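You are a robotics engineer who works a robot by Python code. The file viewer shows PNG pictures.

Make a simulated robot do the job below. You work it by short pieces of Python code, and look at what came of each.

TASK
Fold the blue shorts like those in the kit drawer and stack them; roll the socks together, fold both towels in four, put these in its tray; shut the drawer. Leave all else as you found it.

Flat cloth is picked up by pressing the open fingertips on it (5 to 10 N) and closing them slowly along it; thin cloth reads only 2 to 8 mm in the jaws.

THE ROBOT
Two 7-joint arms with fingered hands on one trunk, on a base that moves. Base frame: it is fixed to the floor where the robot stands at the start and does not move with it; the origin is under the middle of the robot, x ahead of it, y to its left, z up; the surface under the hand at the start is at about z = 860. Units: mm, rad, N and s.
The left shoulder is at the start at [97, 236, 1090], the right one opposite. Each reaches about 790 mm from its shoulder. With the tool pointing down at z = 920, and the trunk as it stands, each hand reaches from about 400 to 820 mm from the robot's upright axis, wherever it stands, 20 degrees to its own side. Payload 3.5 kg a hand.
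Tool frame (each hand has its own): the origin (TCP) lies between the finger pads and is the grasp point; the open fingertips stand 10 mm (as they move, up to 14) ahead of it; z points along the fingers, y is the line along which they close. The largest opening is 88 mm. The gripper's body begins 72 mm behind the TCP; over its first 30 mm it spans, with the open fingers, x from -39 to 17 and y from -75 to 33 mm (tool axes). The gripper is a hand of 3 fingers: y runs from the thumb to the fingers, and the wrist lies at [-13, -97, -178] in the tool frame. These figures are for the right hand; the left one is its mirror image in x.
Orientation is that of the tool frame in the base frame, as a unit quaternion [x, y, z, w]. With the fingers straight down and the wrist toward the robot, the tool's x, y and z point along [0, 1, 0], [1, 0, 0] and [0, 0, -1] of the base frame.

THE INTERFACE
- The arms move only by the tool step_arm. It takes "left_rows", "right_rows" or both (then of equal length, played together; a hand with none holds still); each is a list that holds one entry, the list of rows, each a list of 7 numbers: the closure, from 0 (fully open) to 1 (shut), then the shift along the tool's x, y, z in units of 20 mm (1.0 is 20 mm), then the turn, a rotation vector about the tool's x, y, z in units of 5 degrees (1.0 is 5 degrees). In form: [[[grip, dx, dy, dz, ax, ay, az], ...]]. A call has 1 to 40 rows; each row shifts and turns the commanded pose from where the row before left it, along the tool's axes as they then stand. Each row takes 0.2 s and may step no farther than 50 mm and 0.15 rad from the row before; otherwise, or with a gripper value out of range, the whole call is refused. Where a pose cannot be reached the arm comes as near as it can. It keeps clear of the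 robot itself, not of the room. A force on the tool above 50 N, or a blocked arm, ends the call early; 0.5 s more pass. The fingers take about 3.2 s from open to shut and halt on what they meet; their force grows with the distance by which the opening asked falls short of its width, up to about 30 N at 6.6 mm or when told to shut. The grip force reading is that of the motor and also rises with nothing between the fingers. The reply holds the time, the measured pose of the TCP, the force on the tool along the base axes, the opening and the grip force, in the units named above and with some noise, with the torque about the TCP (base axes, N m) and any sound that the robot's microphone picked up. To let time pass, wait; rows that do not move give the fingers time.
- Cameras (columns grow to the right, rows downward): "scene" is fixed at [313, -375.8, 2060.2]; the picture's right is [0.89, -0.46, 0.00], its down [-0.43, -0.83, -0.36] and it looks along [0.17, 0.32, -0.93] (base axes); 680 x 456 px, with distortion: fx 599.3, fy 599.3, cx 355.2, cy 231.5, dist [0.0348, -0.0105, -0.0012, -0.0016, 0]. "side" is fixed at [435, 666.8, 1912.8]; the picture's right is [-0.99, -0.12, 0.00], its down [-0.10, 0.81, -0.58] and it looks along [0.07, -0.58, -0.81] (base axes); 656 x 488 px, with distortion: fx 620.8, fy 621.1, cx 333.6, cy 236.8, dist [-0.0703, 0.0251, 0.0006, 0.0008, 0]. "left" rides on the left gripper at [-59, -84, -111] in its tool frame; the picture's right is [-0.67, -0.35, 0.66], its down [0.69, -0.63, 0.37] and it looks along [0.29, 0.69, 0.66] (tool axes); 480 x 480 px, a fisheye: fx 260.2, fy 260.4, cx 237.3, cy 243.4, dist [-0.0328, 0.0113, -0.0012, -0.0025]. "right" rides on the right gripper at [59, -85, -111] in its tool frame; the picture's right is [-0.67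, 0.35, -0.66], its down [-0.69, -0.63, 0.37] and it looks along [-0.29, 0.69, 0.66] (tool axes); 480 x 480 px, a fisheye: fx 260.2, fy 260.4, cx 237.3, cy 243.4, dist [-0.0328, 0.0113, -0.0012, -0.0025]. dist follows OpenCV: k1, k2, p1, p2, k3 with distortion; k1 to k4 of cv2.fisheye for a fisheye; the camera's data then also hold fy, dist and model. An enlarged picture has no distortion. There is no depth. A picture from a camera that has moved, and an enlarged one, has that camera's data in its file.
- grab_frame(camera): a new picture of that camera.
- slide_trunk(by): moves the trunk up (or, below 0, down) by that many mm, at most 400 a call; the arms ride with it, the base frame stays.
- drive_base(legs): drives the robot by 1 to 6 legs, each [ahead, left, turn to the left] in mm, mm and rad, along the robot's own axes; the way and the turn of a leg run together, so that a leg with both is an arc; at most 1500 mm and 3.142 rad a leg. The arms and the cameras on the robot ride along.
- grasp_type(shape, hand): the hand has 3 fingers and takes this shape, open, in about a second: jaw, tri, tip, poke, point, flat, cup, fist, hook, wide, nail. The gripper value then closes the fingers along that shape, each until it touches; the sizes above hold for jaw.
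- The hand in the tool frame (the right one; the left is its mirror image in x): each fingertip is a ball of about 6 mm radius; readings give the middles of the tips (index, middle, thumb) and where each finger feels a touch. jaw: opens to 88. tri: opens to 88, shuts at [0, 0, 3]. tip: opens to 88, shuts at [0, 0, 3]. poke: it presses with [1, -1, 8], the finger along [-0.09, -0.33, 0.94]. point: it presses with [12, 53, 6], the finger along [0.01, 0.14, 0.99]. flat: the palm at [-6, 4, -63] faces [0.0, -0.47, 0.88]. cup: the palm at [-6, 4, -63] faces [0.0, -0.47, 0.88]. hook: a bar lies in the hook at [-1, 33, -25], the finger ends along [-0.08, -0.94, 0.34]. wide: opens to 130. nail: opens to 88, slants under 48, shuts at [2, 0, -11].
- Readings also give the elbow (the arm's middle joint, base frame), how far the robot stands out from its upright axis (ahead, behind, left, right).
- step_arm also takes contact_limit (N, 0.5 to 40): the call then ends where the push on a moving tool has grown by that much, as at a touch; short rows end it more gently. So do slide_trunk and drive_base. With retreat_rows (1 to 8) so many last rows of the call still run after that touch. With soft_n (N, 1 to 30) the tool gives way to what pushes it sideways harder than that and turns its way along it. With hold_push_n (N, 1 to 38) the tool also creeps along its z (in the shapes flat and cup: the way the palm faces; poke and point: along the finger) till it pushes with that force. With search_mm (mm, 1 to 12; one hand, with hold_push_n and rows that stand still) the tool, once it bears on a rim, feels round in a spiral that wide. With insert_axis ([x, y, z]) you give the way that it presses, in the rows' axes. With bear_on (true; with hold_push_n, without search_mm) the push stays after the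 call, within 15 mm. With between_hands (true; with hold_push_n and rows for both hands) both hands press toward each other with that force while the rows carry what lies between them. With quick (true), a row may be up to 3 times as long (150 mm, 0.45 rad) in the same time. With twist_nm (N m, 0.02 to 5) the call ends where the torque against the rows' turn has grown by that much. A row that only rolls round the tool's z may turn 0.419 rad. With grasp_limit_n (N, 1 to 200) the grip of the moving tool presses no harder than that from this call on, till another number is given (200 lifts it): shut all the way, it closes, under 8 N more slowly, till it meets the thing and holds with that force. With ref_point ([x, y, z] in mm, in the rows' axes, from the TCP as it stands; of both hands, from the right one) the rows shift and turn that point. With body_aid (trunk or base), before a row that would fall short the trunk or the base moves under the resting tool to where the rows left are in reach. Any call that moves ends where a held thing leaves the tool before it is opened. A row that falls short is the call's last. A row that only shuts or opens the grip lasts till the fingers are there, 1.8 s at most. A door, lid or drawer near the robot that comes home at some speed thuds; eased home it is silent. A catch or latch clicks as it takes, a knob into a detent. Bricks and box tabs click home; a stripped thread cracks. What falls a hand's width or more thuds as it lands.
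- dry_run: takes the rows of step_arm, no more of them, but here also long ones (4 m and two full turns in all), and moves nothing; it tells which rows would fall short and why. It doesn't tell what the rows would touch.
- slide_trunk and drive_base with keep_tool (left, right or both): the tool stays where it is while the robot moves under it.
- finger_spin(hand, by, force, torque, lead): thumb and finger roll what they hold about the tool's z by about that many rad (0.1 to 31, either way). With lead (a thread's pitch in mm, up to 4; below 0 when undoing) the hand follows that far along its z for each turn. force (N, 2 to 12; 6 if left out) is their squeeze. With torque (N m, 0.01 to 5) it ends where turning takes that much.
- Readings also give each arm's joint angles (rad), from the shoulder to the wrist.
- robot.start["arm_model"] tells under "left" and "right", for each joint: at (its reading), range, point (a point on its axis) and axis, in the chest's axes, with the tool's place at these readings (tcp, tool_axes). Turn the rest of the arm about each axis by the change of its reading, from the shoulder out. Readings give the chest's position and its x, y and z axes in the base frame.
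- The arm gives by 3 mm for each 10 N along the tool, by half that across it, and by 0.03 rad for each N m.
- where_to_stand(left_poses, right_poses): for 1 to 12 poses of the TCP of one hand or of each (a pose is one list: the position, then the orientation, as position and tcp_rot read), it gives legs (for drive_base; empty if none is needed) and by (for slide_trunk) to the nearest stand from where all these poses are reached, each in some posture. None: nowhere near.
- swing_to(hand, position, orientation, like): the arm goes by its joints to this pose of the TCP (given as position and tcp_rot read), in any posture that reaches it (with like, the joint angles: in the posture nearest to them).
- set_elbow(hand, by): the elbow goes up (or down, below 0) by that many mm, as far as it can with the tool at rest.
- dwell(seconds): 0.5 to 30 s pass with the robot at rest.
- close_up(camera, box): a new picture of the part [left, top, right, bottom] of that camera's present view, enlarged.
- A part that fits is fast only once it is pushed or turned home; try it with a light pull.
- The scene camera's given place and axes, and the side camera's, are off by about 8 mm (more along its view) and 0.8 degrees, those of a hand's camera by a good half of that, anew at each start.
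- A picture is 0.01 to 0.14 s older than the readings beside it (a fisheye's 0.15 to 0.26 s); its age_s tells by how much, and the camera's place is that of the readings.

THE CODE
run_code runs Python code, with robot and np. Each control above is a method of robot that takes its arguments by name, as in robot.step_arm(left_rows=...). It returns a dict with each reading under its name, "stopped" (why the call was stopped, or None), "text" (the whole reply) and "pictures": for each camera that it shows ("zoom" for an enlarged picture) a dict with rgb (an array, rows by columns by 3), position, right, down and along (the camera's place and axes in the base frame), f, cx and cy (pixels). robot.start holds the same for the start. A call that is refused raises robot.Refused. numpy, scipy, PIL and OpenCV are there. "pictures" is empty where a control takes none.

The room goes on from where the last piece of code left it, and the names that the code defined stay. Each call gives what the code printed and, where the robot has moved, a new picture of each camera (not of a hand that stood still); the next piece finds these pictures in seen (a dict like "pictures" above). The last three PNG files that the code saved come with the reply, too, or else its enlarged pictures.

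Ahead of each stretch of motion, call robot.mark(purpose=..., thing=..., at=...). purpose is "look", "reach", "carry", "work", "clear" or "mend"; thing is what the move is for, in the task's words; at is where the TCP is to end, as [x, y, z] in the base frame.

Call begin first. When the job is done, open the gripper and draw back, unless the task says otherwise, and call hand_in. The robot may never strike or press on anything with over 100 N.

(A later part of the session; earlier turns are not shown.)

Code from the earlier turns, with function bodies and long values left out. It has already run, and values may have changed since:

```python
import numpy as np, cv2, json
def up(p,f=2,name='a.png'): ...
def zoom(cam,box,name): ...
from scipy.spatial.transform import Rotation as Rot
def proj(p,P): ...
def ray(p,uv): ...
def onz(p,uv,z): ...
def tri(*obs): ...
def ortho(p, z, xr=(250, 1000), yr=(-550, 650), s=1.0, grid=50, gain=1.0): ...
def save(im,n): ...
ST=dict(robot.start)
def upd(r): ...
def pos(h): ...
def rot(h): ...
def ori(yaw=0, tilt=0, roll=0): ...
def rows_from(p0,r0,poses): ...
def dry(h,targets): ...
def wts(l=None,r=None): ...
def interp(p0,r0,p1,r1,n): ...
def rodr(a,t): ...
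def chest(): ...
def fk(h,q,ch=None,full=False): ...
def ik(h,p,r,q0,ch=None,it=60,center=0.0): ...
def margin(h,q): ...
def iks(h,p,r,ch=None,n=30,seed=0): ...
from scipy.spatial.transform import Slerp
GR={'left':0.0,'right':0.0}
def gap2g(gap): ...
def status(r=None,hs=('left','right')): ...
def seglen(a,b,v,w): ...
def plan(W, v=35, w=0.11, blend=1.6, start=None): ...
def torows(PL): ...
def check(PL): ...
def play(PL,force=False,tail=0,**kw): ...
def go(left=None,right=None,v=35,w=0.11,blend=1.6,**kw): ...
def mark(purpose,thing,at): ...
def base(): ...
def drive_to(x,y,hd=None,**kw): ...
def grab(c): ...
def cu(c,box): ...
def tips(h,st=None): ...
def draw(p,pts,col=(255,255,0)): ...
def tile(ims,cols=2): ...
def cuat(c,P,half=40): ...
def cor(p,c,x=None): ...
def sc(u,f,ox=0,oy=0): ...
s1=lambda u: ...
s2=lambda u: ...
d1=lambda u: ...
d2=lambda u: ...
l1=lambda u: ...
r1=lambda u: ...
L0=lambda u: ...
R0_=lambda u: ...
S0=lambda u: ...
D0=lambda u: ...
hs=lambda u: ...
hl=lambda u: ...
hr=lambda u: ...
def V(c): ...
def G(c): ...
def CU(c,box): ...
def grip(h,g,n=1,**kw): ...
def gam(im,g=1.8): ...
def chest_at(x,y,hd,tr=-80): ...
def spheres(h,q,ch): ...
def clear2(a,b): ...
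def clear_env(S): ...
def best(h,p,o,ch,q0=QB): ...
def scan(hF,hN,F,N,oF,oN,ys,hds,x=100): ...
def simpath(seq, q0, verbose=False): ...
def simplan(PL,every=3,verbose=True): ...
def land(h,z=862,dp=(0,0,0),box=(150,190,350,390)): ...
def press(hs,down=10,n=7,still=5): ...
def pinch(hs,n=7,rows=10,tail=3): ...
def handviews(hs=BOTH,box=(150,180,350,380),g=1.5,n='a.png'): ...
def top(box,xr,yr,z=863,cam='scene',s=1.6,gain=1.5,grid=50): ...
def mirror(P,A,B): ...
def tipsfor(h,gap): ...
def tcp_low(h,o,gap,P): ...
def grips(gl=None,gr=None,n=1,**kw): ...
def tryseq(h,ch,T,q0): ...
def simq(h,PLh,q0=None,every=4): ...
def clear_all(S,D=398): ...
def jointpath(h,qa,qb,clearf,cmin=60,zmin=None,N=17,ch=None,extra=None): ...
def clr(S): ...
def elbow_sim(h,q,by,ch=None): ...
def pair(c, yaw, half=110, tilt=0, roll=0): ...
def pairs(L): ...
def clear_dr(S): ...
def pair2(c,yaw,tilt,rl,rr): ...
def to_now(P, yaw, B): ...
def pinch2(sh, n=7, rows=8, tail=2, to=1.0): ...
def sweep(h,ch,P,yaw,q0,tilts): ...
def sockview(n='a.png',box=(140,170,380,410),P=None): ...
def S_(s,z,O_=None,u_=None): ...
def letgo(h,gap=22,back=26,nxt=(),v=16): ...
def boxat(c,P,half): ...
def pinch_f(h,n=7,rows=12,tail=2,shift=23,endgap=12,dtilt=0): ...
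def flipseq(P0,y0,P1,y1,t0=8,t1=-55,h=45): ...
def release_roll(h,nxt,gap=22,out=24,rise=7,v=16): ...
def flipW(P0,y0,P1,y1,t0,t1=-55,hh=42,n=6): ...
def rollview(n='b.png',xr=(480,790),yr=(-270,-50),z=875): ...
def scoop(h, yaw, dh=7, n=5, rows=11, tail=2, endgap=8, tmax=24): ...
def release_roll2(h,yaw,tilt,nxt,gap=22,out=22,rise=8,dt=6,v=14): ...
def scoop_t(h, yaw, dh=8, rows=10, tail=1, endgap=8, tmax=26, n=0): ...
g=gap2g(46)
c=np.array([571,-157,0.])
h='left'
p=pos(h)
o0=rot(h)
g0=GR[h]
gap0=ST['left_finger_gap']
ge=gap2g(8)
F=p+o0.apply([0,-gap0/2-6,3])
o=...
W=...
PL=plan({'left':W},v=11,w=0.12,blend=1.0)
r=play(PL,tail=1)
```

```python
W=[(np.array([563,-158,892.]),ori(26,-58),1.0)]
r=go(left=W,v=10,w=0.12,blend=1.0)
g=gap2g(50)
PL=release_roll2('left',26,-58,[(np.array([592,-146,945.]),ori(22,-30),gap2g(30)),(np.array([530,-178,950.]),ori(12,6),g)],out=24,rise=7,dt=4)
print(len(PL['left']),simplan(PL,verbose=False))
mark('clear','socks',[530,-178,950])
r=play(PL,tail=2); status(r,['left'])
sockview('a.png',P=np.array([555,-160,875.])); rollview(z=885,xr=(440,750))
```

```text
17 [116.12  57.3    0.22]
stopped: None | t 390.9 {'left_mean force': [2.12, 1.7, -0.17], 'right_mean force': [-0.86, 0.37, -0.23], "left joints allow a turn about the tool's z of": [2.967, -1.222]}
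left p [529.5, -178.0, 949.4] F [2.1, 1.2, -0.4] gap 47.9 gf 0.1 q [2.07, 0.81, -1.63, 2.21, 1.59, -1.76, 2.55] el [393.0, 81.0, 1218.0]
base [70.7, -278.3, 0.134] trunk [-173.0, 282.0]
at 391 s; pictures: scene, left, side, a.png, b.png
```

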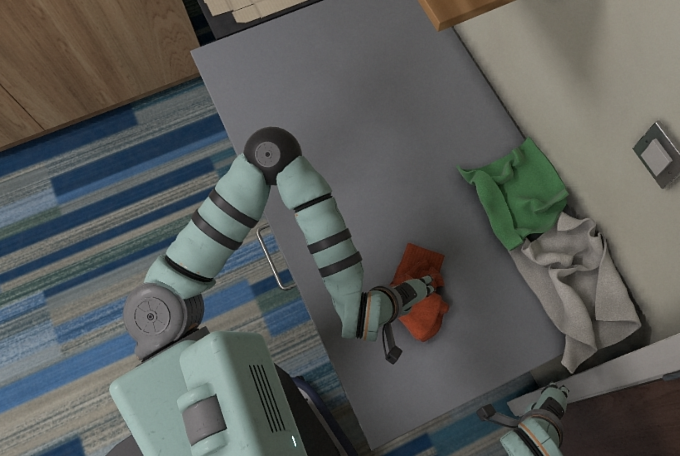

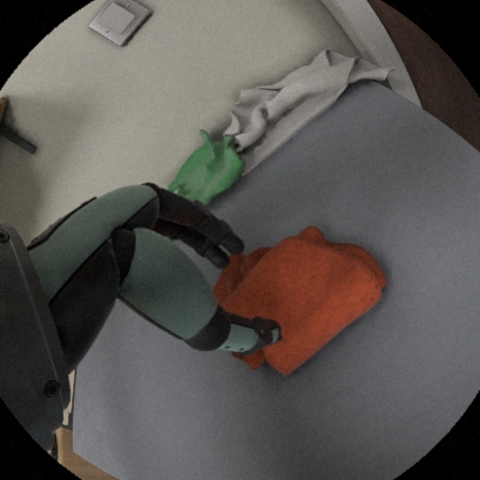

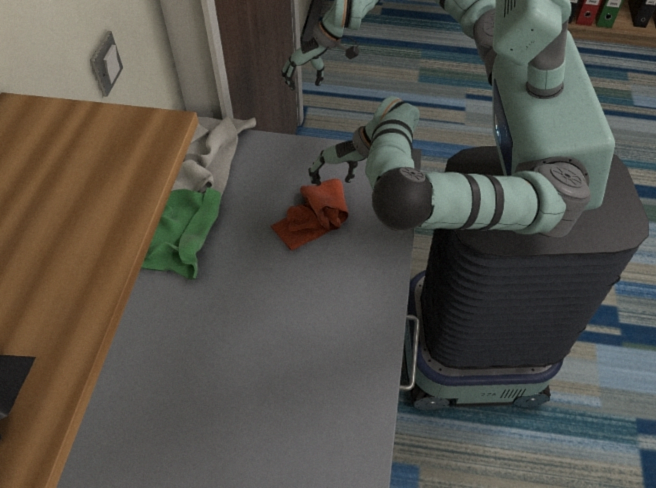

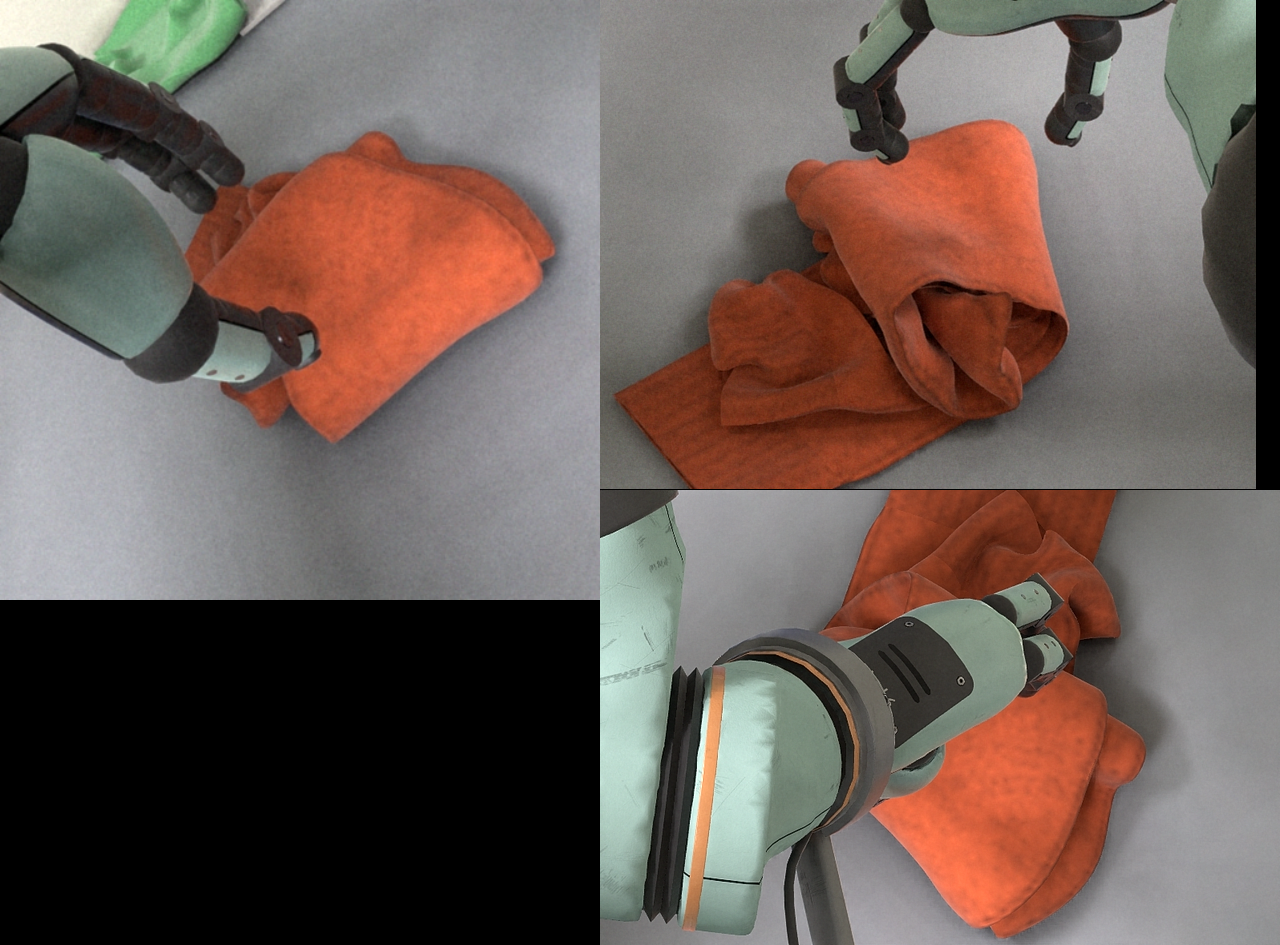

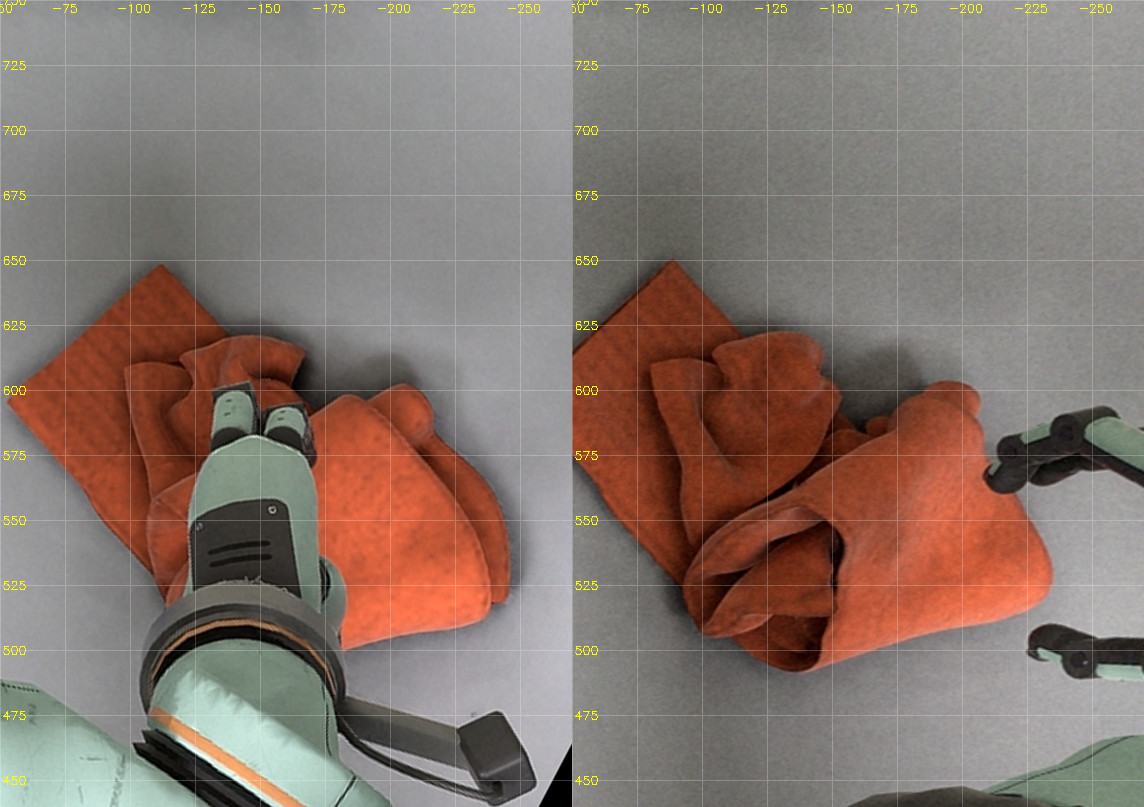

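```python
o=ori(19,10); g=gap2g(55); c=np.array([517.5,-167.5,0.])
PL=plan({'left':[(c+[0,0,925],o,g),(c+[0,0,881],o,g)]},v=14,w=0.13,blend=1.0); print(simplan(PL,verbose=False))
ext=PL['left']+[(np.array([540,-160,877.]),ori(19,22),1)]
print(simq('left',ext))
mark('reach','socks',c+[0,0,877])
r=play(PL,tail=0)
r=press(['left'],down=6,n=6,still=5); status(r,['left']); print(tips('left').round(1),ST['left_torque'])
sockview('a.png'); rollview(z=878,xr=(440,750))
```

```text
[122.84  65.18   0.1 ]
([([528.0, -176.0, 946.0], [396.0, 77.0, 1215.0], 0.3, 4), ([518.0, -168.0, 898.0], [412.0, 53.0, 1196.0], 0.12, 7), ([540.0, -160.0, 877.0], [416.0, 78.0, 1075.0], 0.02, 7)], array([ 1.61094586,  0.65939488, -1.55339995,  2.20420665,  1.36226887,
       -2.41644562,  2.97887377]))
stopped: None | t 394.5 {'left_mean force': [0.12, 1.38, 7.24], 'right_mean force': [-0.89, 0.38, -0.25], "left joints allow a turn about the tool's z of": [1.396, 0.0]}
left p [518.1, -166.9, 879.8] F [0.9, 1.8, 5.8] gap 54.1 gf 0.0 q [2.01, 0.67, -1.82, 2.23, 1.48, -1.89, 2.93] el [416.0, 49.0, 1186.9]
base [70.7, -278.3, 0.134] trunk [-173.0, 282.0]
[[ 552.3 -160.3  881.6]
 [ 546.5 -148.1  881.6]
 [ 487.  -177.8  872. ]] [-0.06, 0.1, -0.1]
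at 395 s; pictures: scene, left, side, a.png, b.png
```

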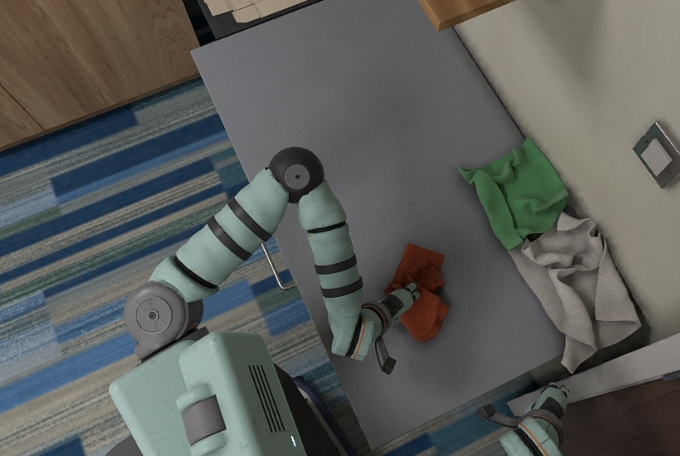

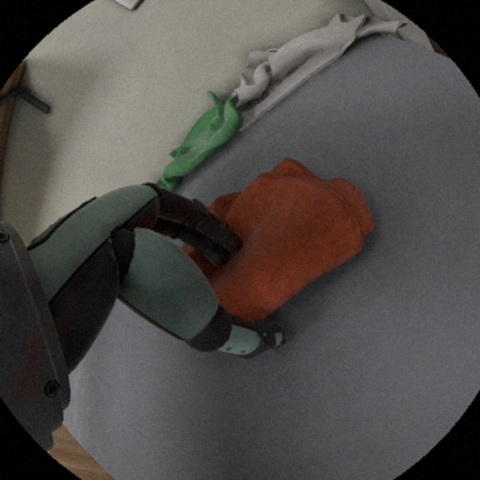

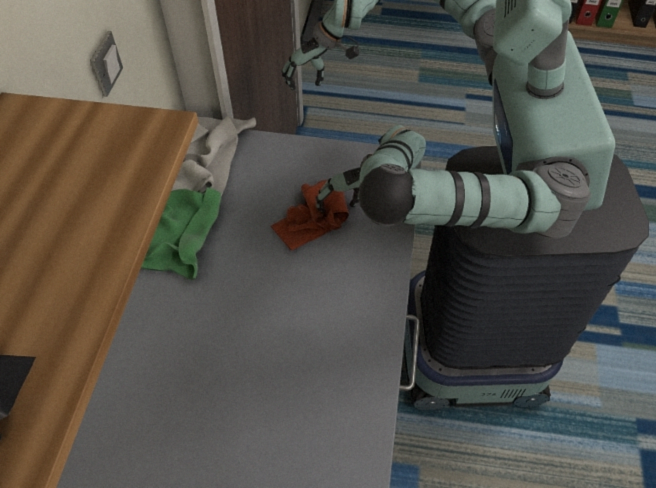

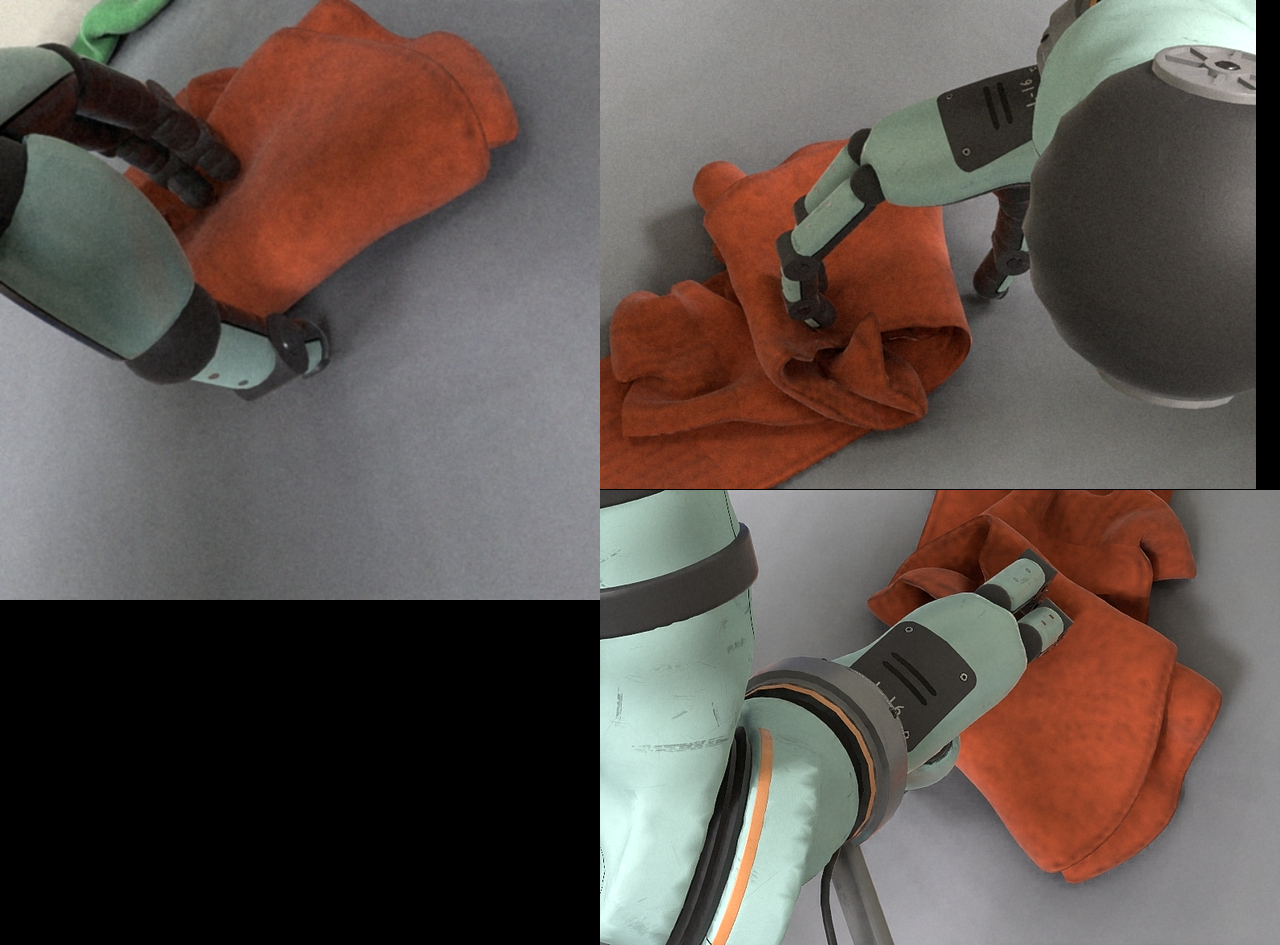

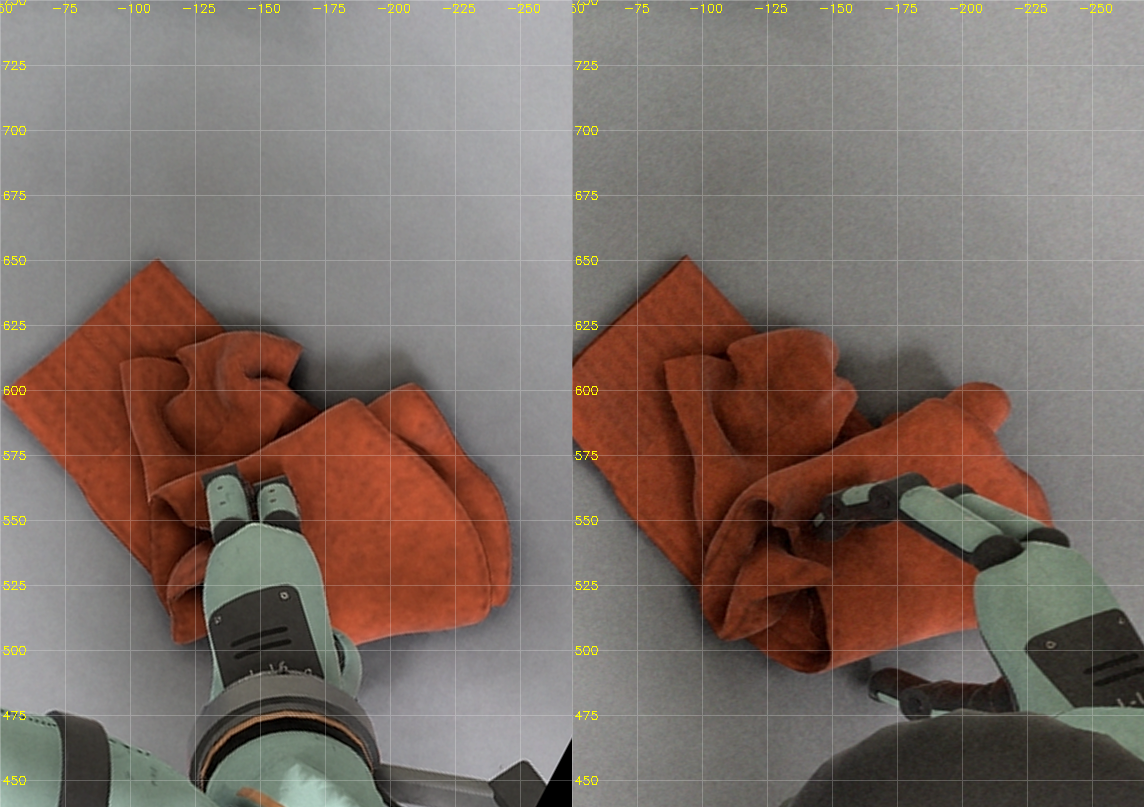

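```python
mark('work','socks',[616,-119,896])
r=scoop('left',19,dh=7,n=5,rows=13,tmax=18,endgap=10); print(ST['left_finger_gap'],pos('left')); sockview('a.png')
if ST['left_finger_gap']>3:
    W=flipW(pos('left'),19,np.array([616,-119,895.]),34,17,-52,24)
    PL=plan({'left':W},v=12,w=0.12,blend=1.0); print(len(PL['left']),simplan(PL,verbose=False))
    r=play(PL,tail=1)
status(r,['left']); print(tips('left').round(1))
sockview('b.png',P=np.array([595,-135,880.]))
```

```text
8.5 [ 538.5 -160.3  880.8]
13 [130.75  64.08   0.07]
stopped: None | t 402.2 {"left joints allow a turn about the tool's z of": [1.92, -0.524]}
left p [616.0, -118.2, 894.4] F [0.4, -0.2, 1.7] gap 2.0 gf 30.5 q [1.76, 0.68, -1.51, 1.06, 2.56, -1.83, 1.74] el [419.0, 72.0, 1123.0]
base [70.7, -278.3, 0.134] trunk [-173.0, 281.0]
[[ 621.3 -119.3  886.1]
 [ 611.  -107.1  889.8]
 [ 611.  -123.4  900.2]]
at 402 s; pictures: scene, left, side, a.png, b.png
```

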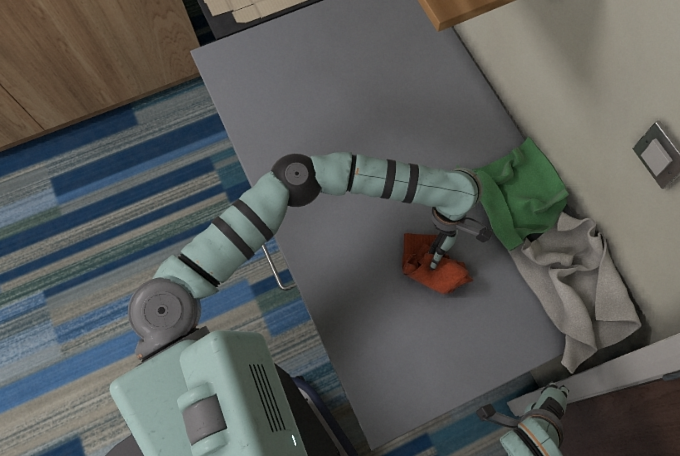

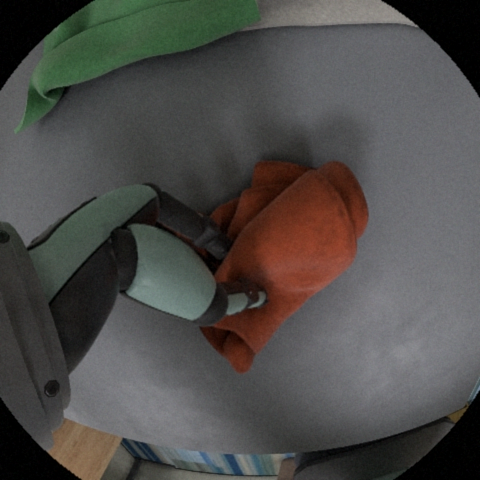

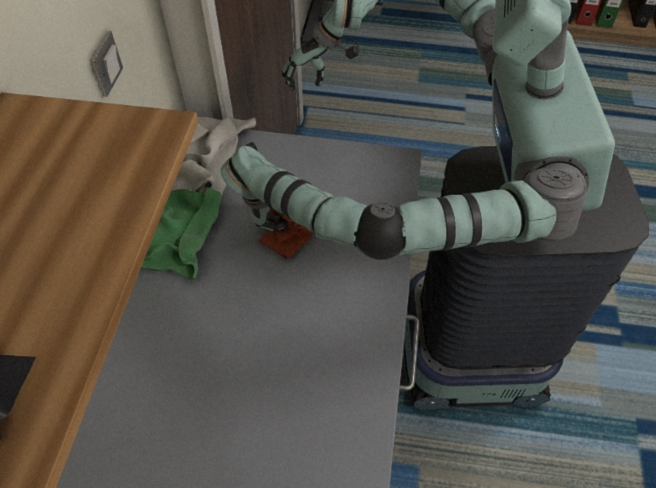

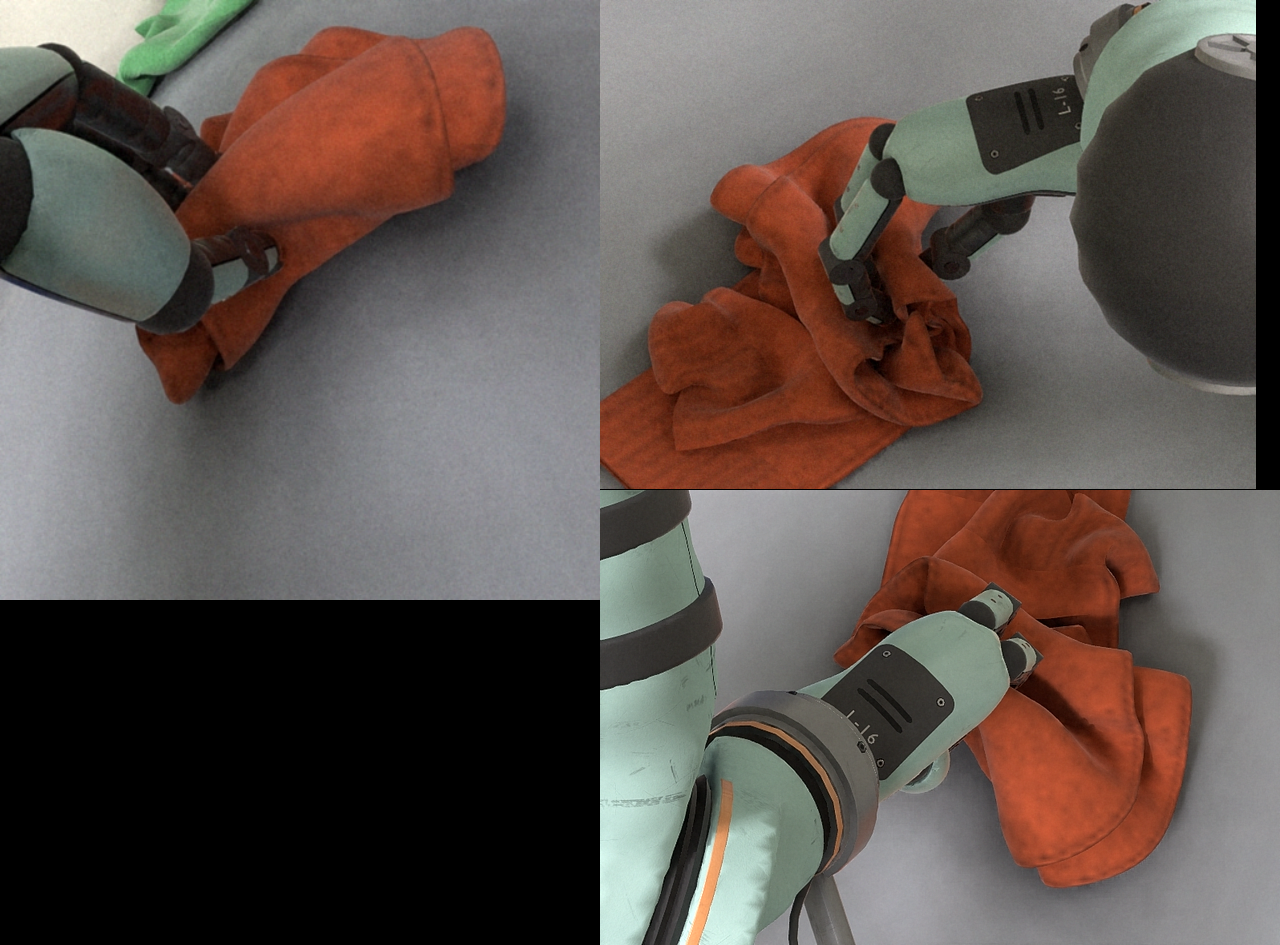

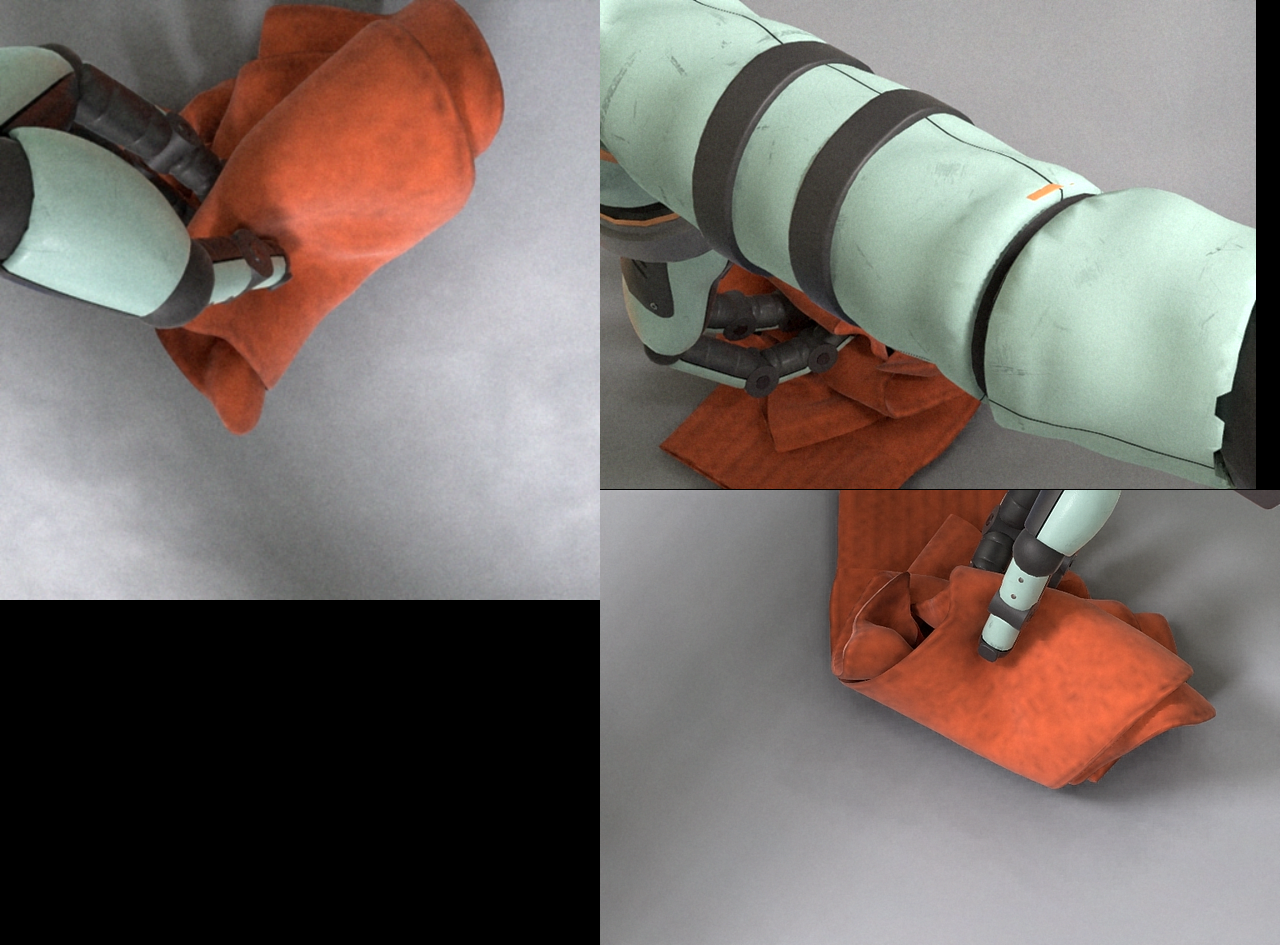

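```python
rollview('b.png',z=878,xr=(480,740),yr=(-250,-10))
```

```text
at 403 s; pictures: b.png
```

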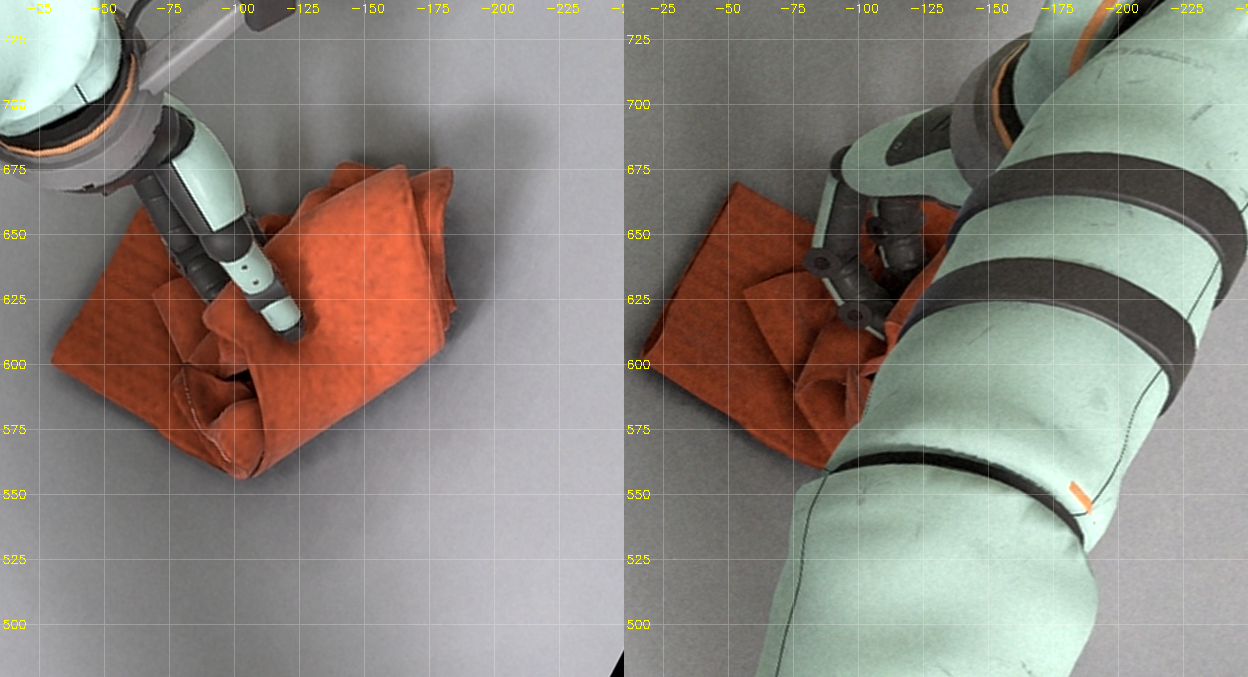

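```python
qL=np.array(ST['left_joint angles']); qR=np.array(ST['right_joint angles']); ch=chest()
for h,q0 in (('left',qL),('right',qR)):
  for y0,y1 in ((33,50),(40,55)):
    P0=np.array([588,-138,878.]); P1=np.array([655,-65,895.])
    sq=[(P0+[0,0,60],ori(y0,0)),(P0,ori(y0,10)),(P0+[15,12,0],ori(y0,18))]+flipseq(P0+[15,12,0],y0,P1,y1,18,-45,24)
    q=q0.copy(); res=[]
    st=fk(h,q,ch,True); 
    for k in np.linspace(0,1,8)[1:]:
        q,e=ik(h,pos(h)+(sq[0][0]-pos(h))*k,Slerp([0,1],Rot.concatenate([rot(h),sq[0][1]]))(k),q,ch,60,0.0)
    for p,o in sq:
        q,e=ik(h,p,o,q,ch,60,0.0); res.append((e,margin(h,q),q[3],clear_env(spheres(h,q,ch))))
    res=np.array(res); print(h,y0,y1,'err',res[:,0].round().astype(int).tolist(),'m',res[:,1].round(2).tolist(),'q4',res[:,2].min().round(2),'env',res[:,3].min().round())
```

```text
left 33 50 err [0, 0, 0, 0, 0, 0, 0, 0, 0, 0, 0, 0, 0] m [0.45, 0.17, 0.06, 0.06, 0.23, 0.4, 0.57, 0.74, 0.79, 0.64, 0.5, 0.36, 0.31] q4 0.84 env 57.0
left 40 55 err [0, 0, 0, 0, 0, 0, 0, 0, 0, 0, 0, 0, 0] m [0.34, 0.08, 0.02, 0.02, 0.18, 0.22, 0.27, 0.32, 0.38, 0.4, 0.25, 0.1, 0.05] q4 0.9 env 57.0
right 33 50 err [0, 0, 0, 0, 0, 0, 0, 0, 0, 31, 80, 133, 162] m [0.81, 0.7, 0.71, 0.71, 0.8, 0.88, 0.81, 0.68, 0.48, 0.02, 0.02, 0.02, 0.02] q4 0.05 env 57.0
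right 40 55 err [0, 0, 0, 0, 0, 0, 0, 0, 0, 32, 81, 133, 162] m [0.81, 0.7, 0.71, 0.71, 0.8, 0.9, 0.82, 0.69, 0.47, 0.02, 0.02, 0.02, 0.02] q4 0.05 env 57.0
at 403 s; pictures: none, as the robot has not moved
```

```python
g=gap2g(46)
PL=release_roll2('left',34,-52,[(np.array([640,-102,945.]),ori(33,-28),gap2g(30)),(np.array([590,-142,950.]),ori(32,4),g)],out=28,rise=9,dt=4)
print(len(PL['left']),simplan(PL,verbose=False))
mark('clear','socks',[590,-142,950])
r=play(PL,tail=2); status(r,['left'])
sockview('a.png',P=np.array([615,-120,875.])); rollview('b.png',z=882,xr=(480,740),yr=(-250,-10))
```

```text
16 [117.08  65.27   0.29]
stopped: None | t 406.3 {'left_mean force': [2.25, 0.58, 0.06], 'right_mean force': [-1.03, 0.76, -0.81], "left joints allow a turn about the tool's z of": [2.967, -1.047]}
left p [590.2, -141.4, 950.4] F [2.3, 0.4, -0.3] gap 43.9 gf 0.0 q [2.14, 0.76, -1.76, 1.92, 1.76, -1.74, 2.61] el [395.0, 63.0, 1231.0]
base [70.7, -278.3, 0.134] trunk [-173.0, 281.0]
at 406 s; pictures: scene, left, side, a.png, b.png
```

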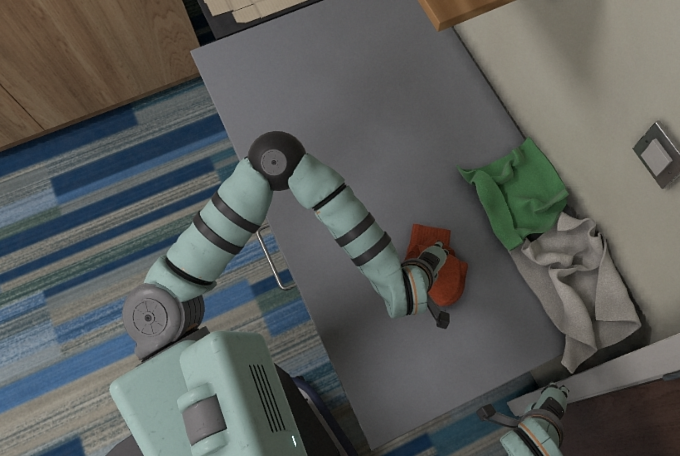

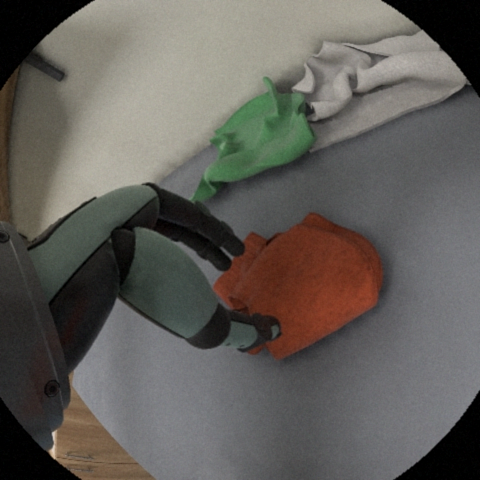

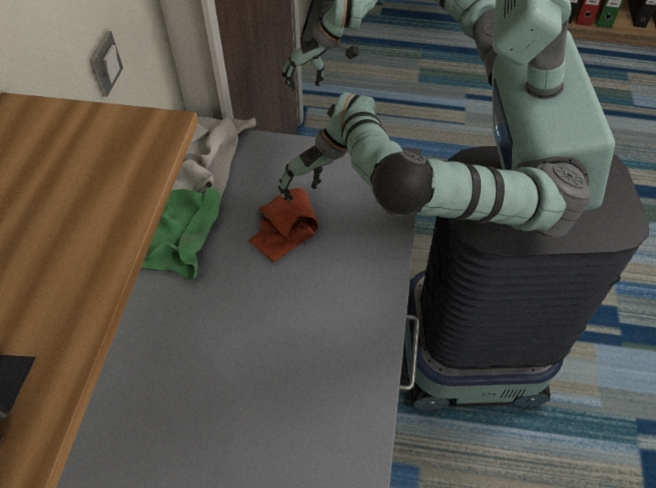

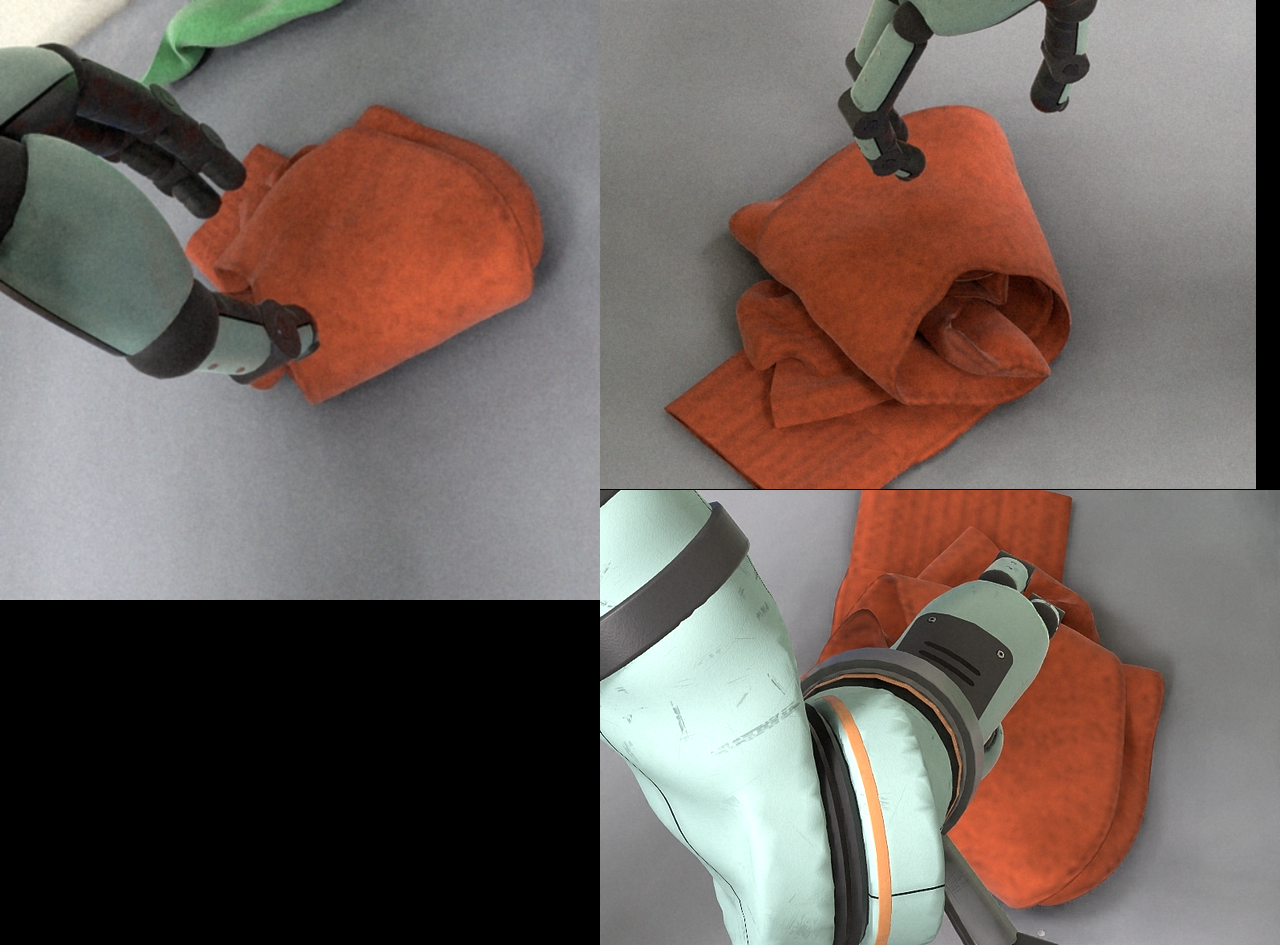

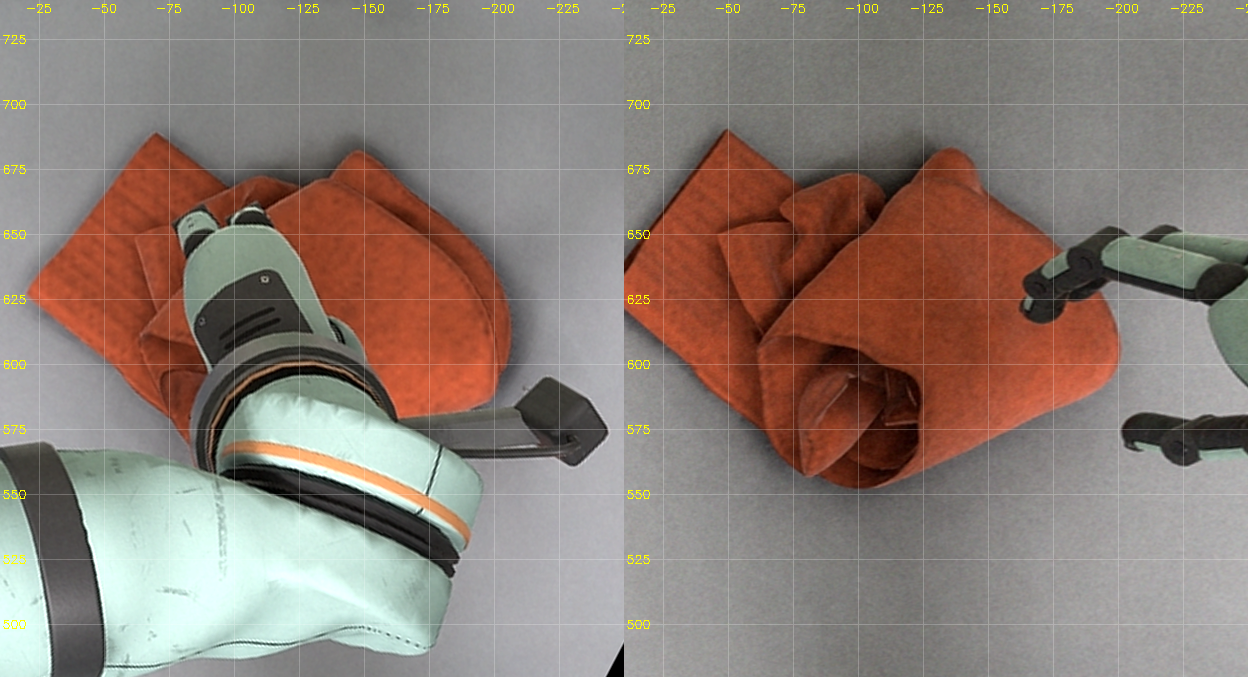

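```python
a=CU('side',[255,180,335,250]); A=cv2.resize(gam(a['rgb'],2.2),None,fx=1.6,fy=1.6); save(A,'a.png')
p=G('right'); x,y=np.ravel(proj(p,np.array([[620,-165,880.]])))[:2]; print(x,y)
b=CU('right',[0,20,130,150]); save(cv2.resize(gam(b['rgb'],2.0),(800,800)),'b.png')
```

```text
36.93964330009851 85.46776043410182
at 406 s; pictures: a.png, b.png
```

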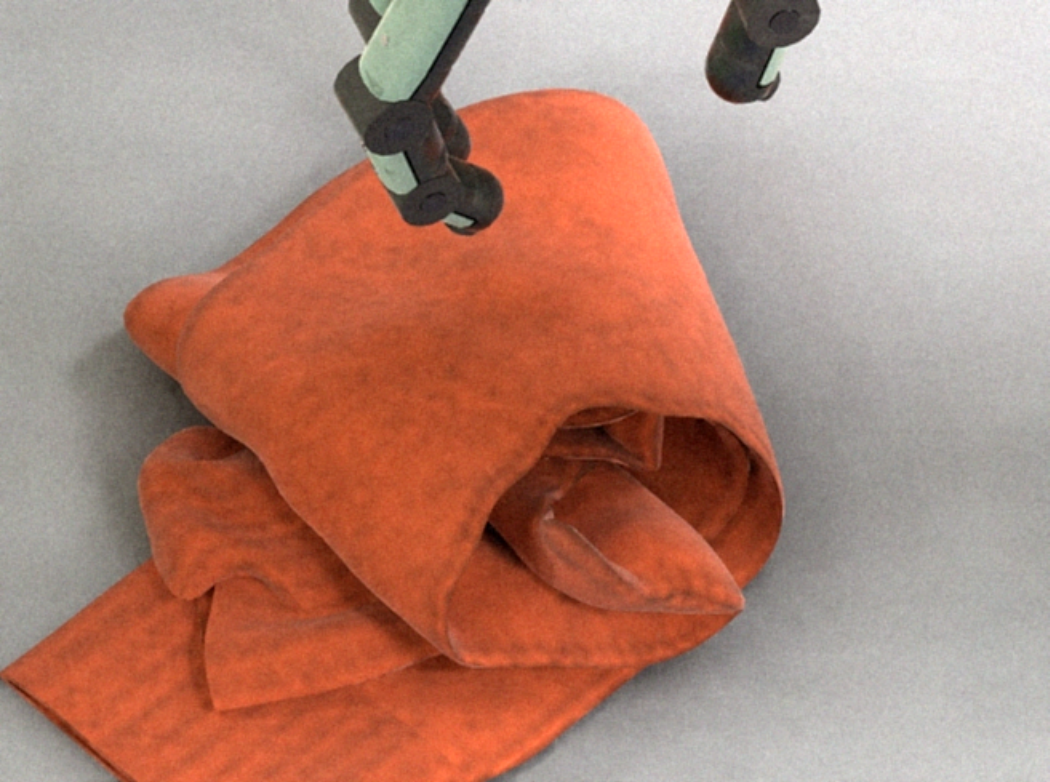

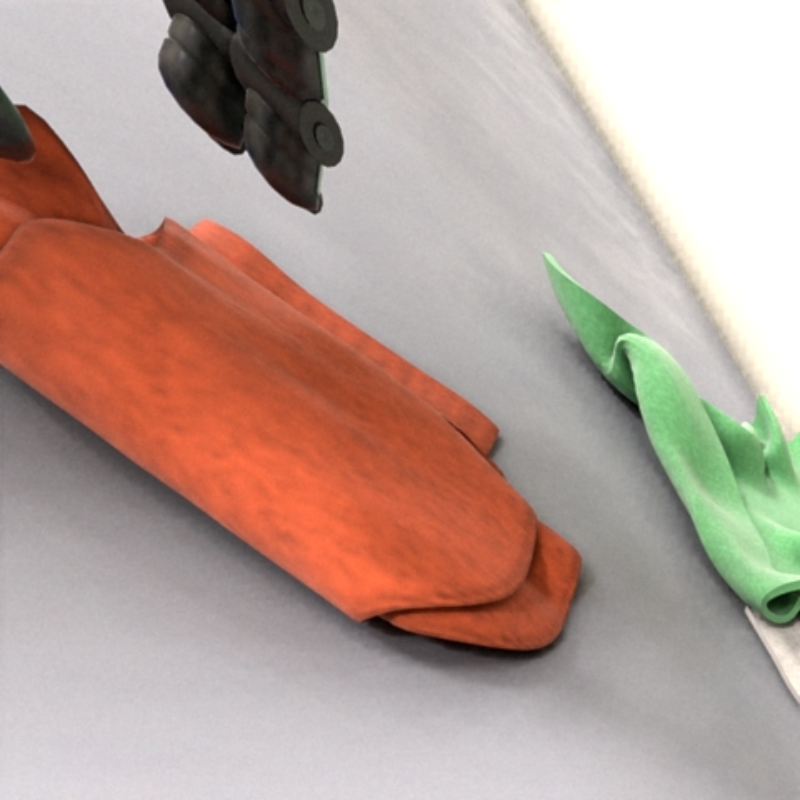

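```python
a=ortho(CU('scene',[440,120,660,390]),875,(700,1000),(-470,110),2.1,50,1.25)
save(a,'a.png')
b=CU('scene',[445,125,605,265]); save(cv2.resize(gam(b['rgb'],1.2),None,fx=1.7,fy=1.7),'b.png')
c=CU('scene',[495,200,655,385]); save(cv2.resize(gam(c['rgb'],1.1),None,fx=2,fy=2),'c.png')
```

```text
at 406 s; pictures: a.png, b.png, c.png
```

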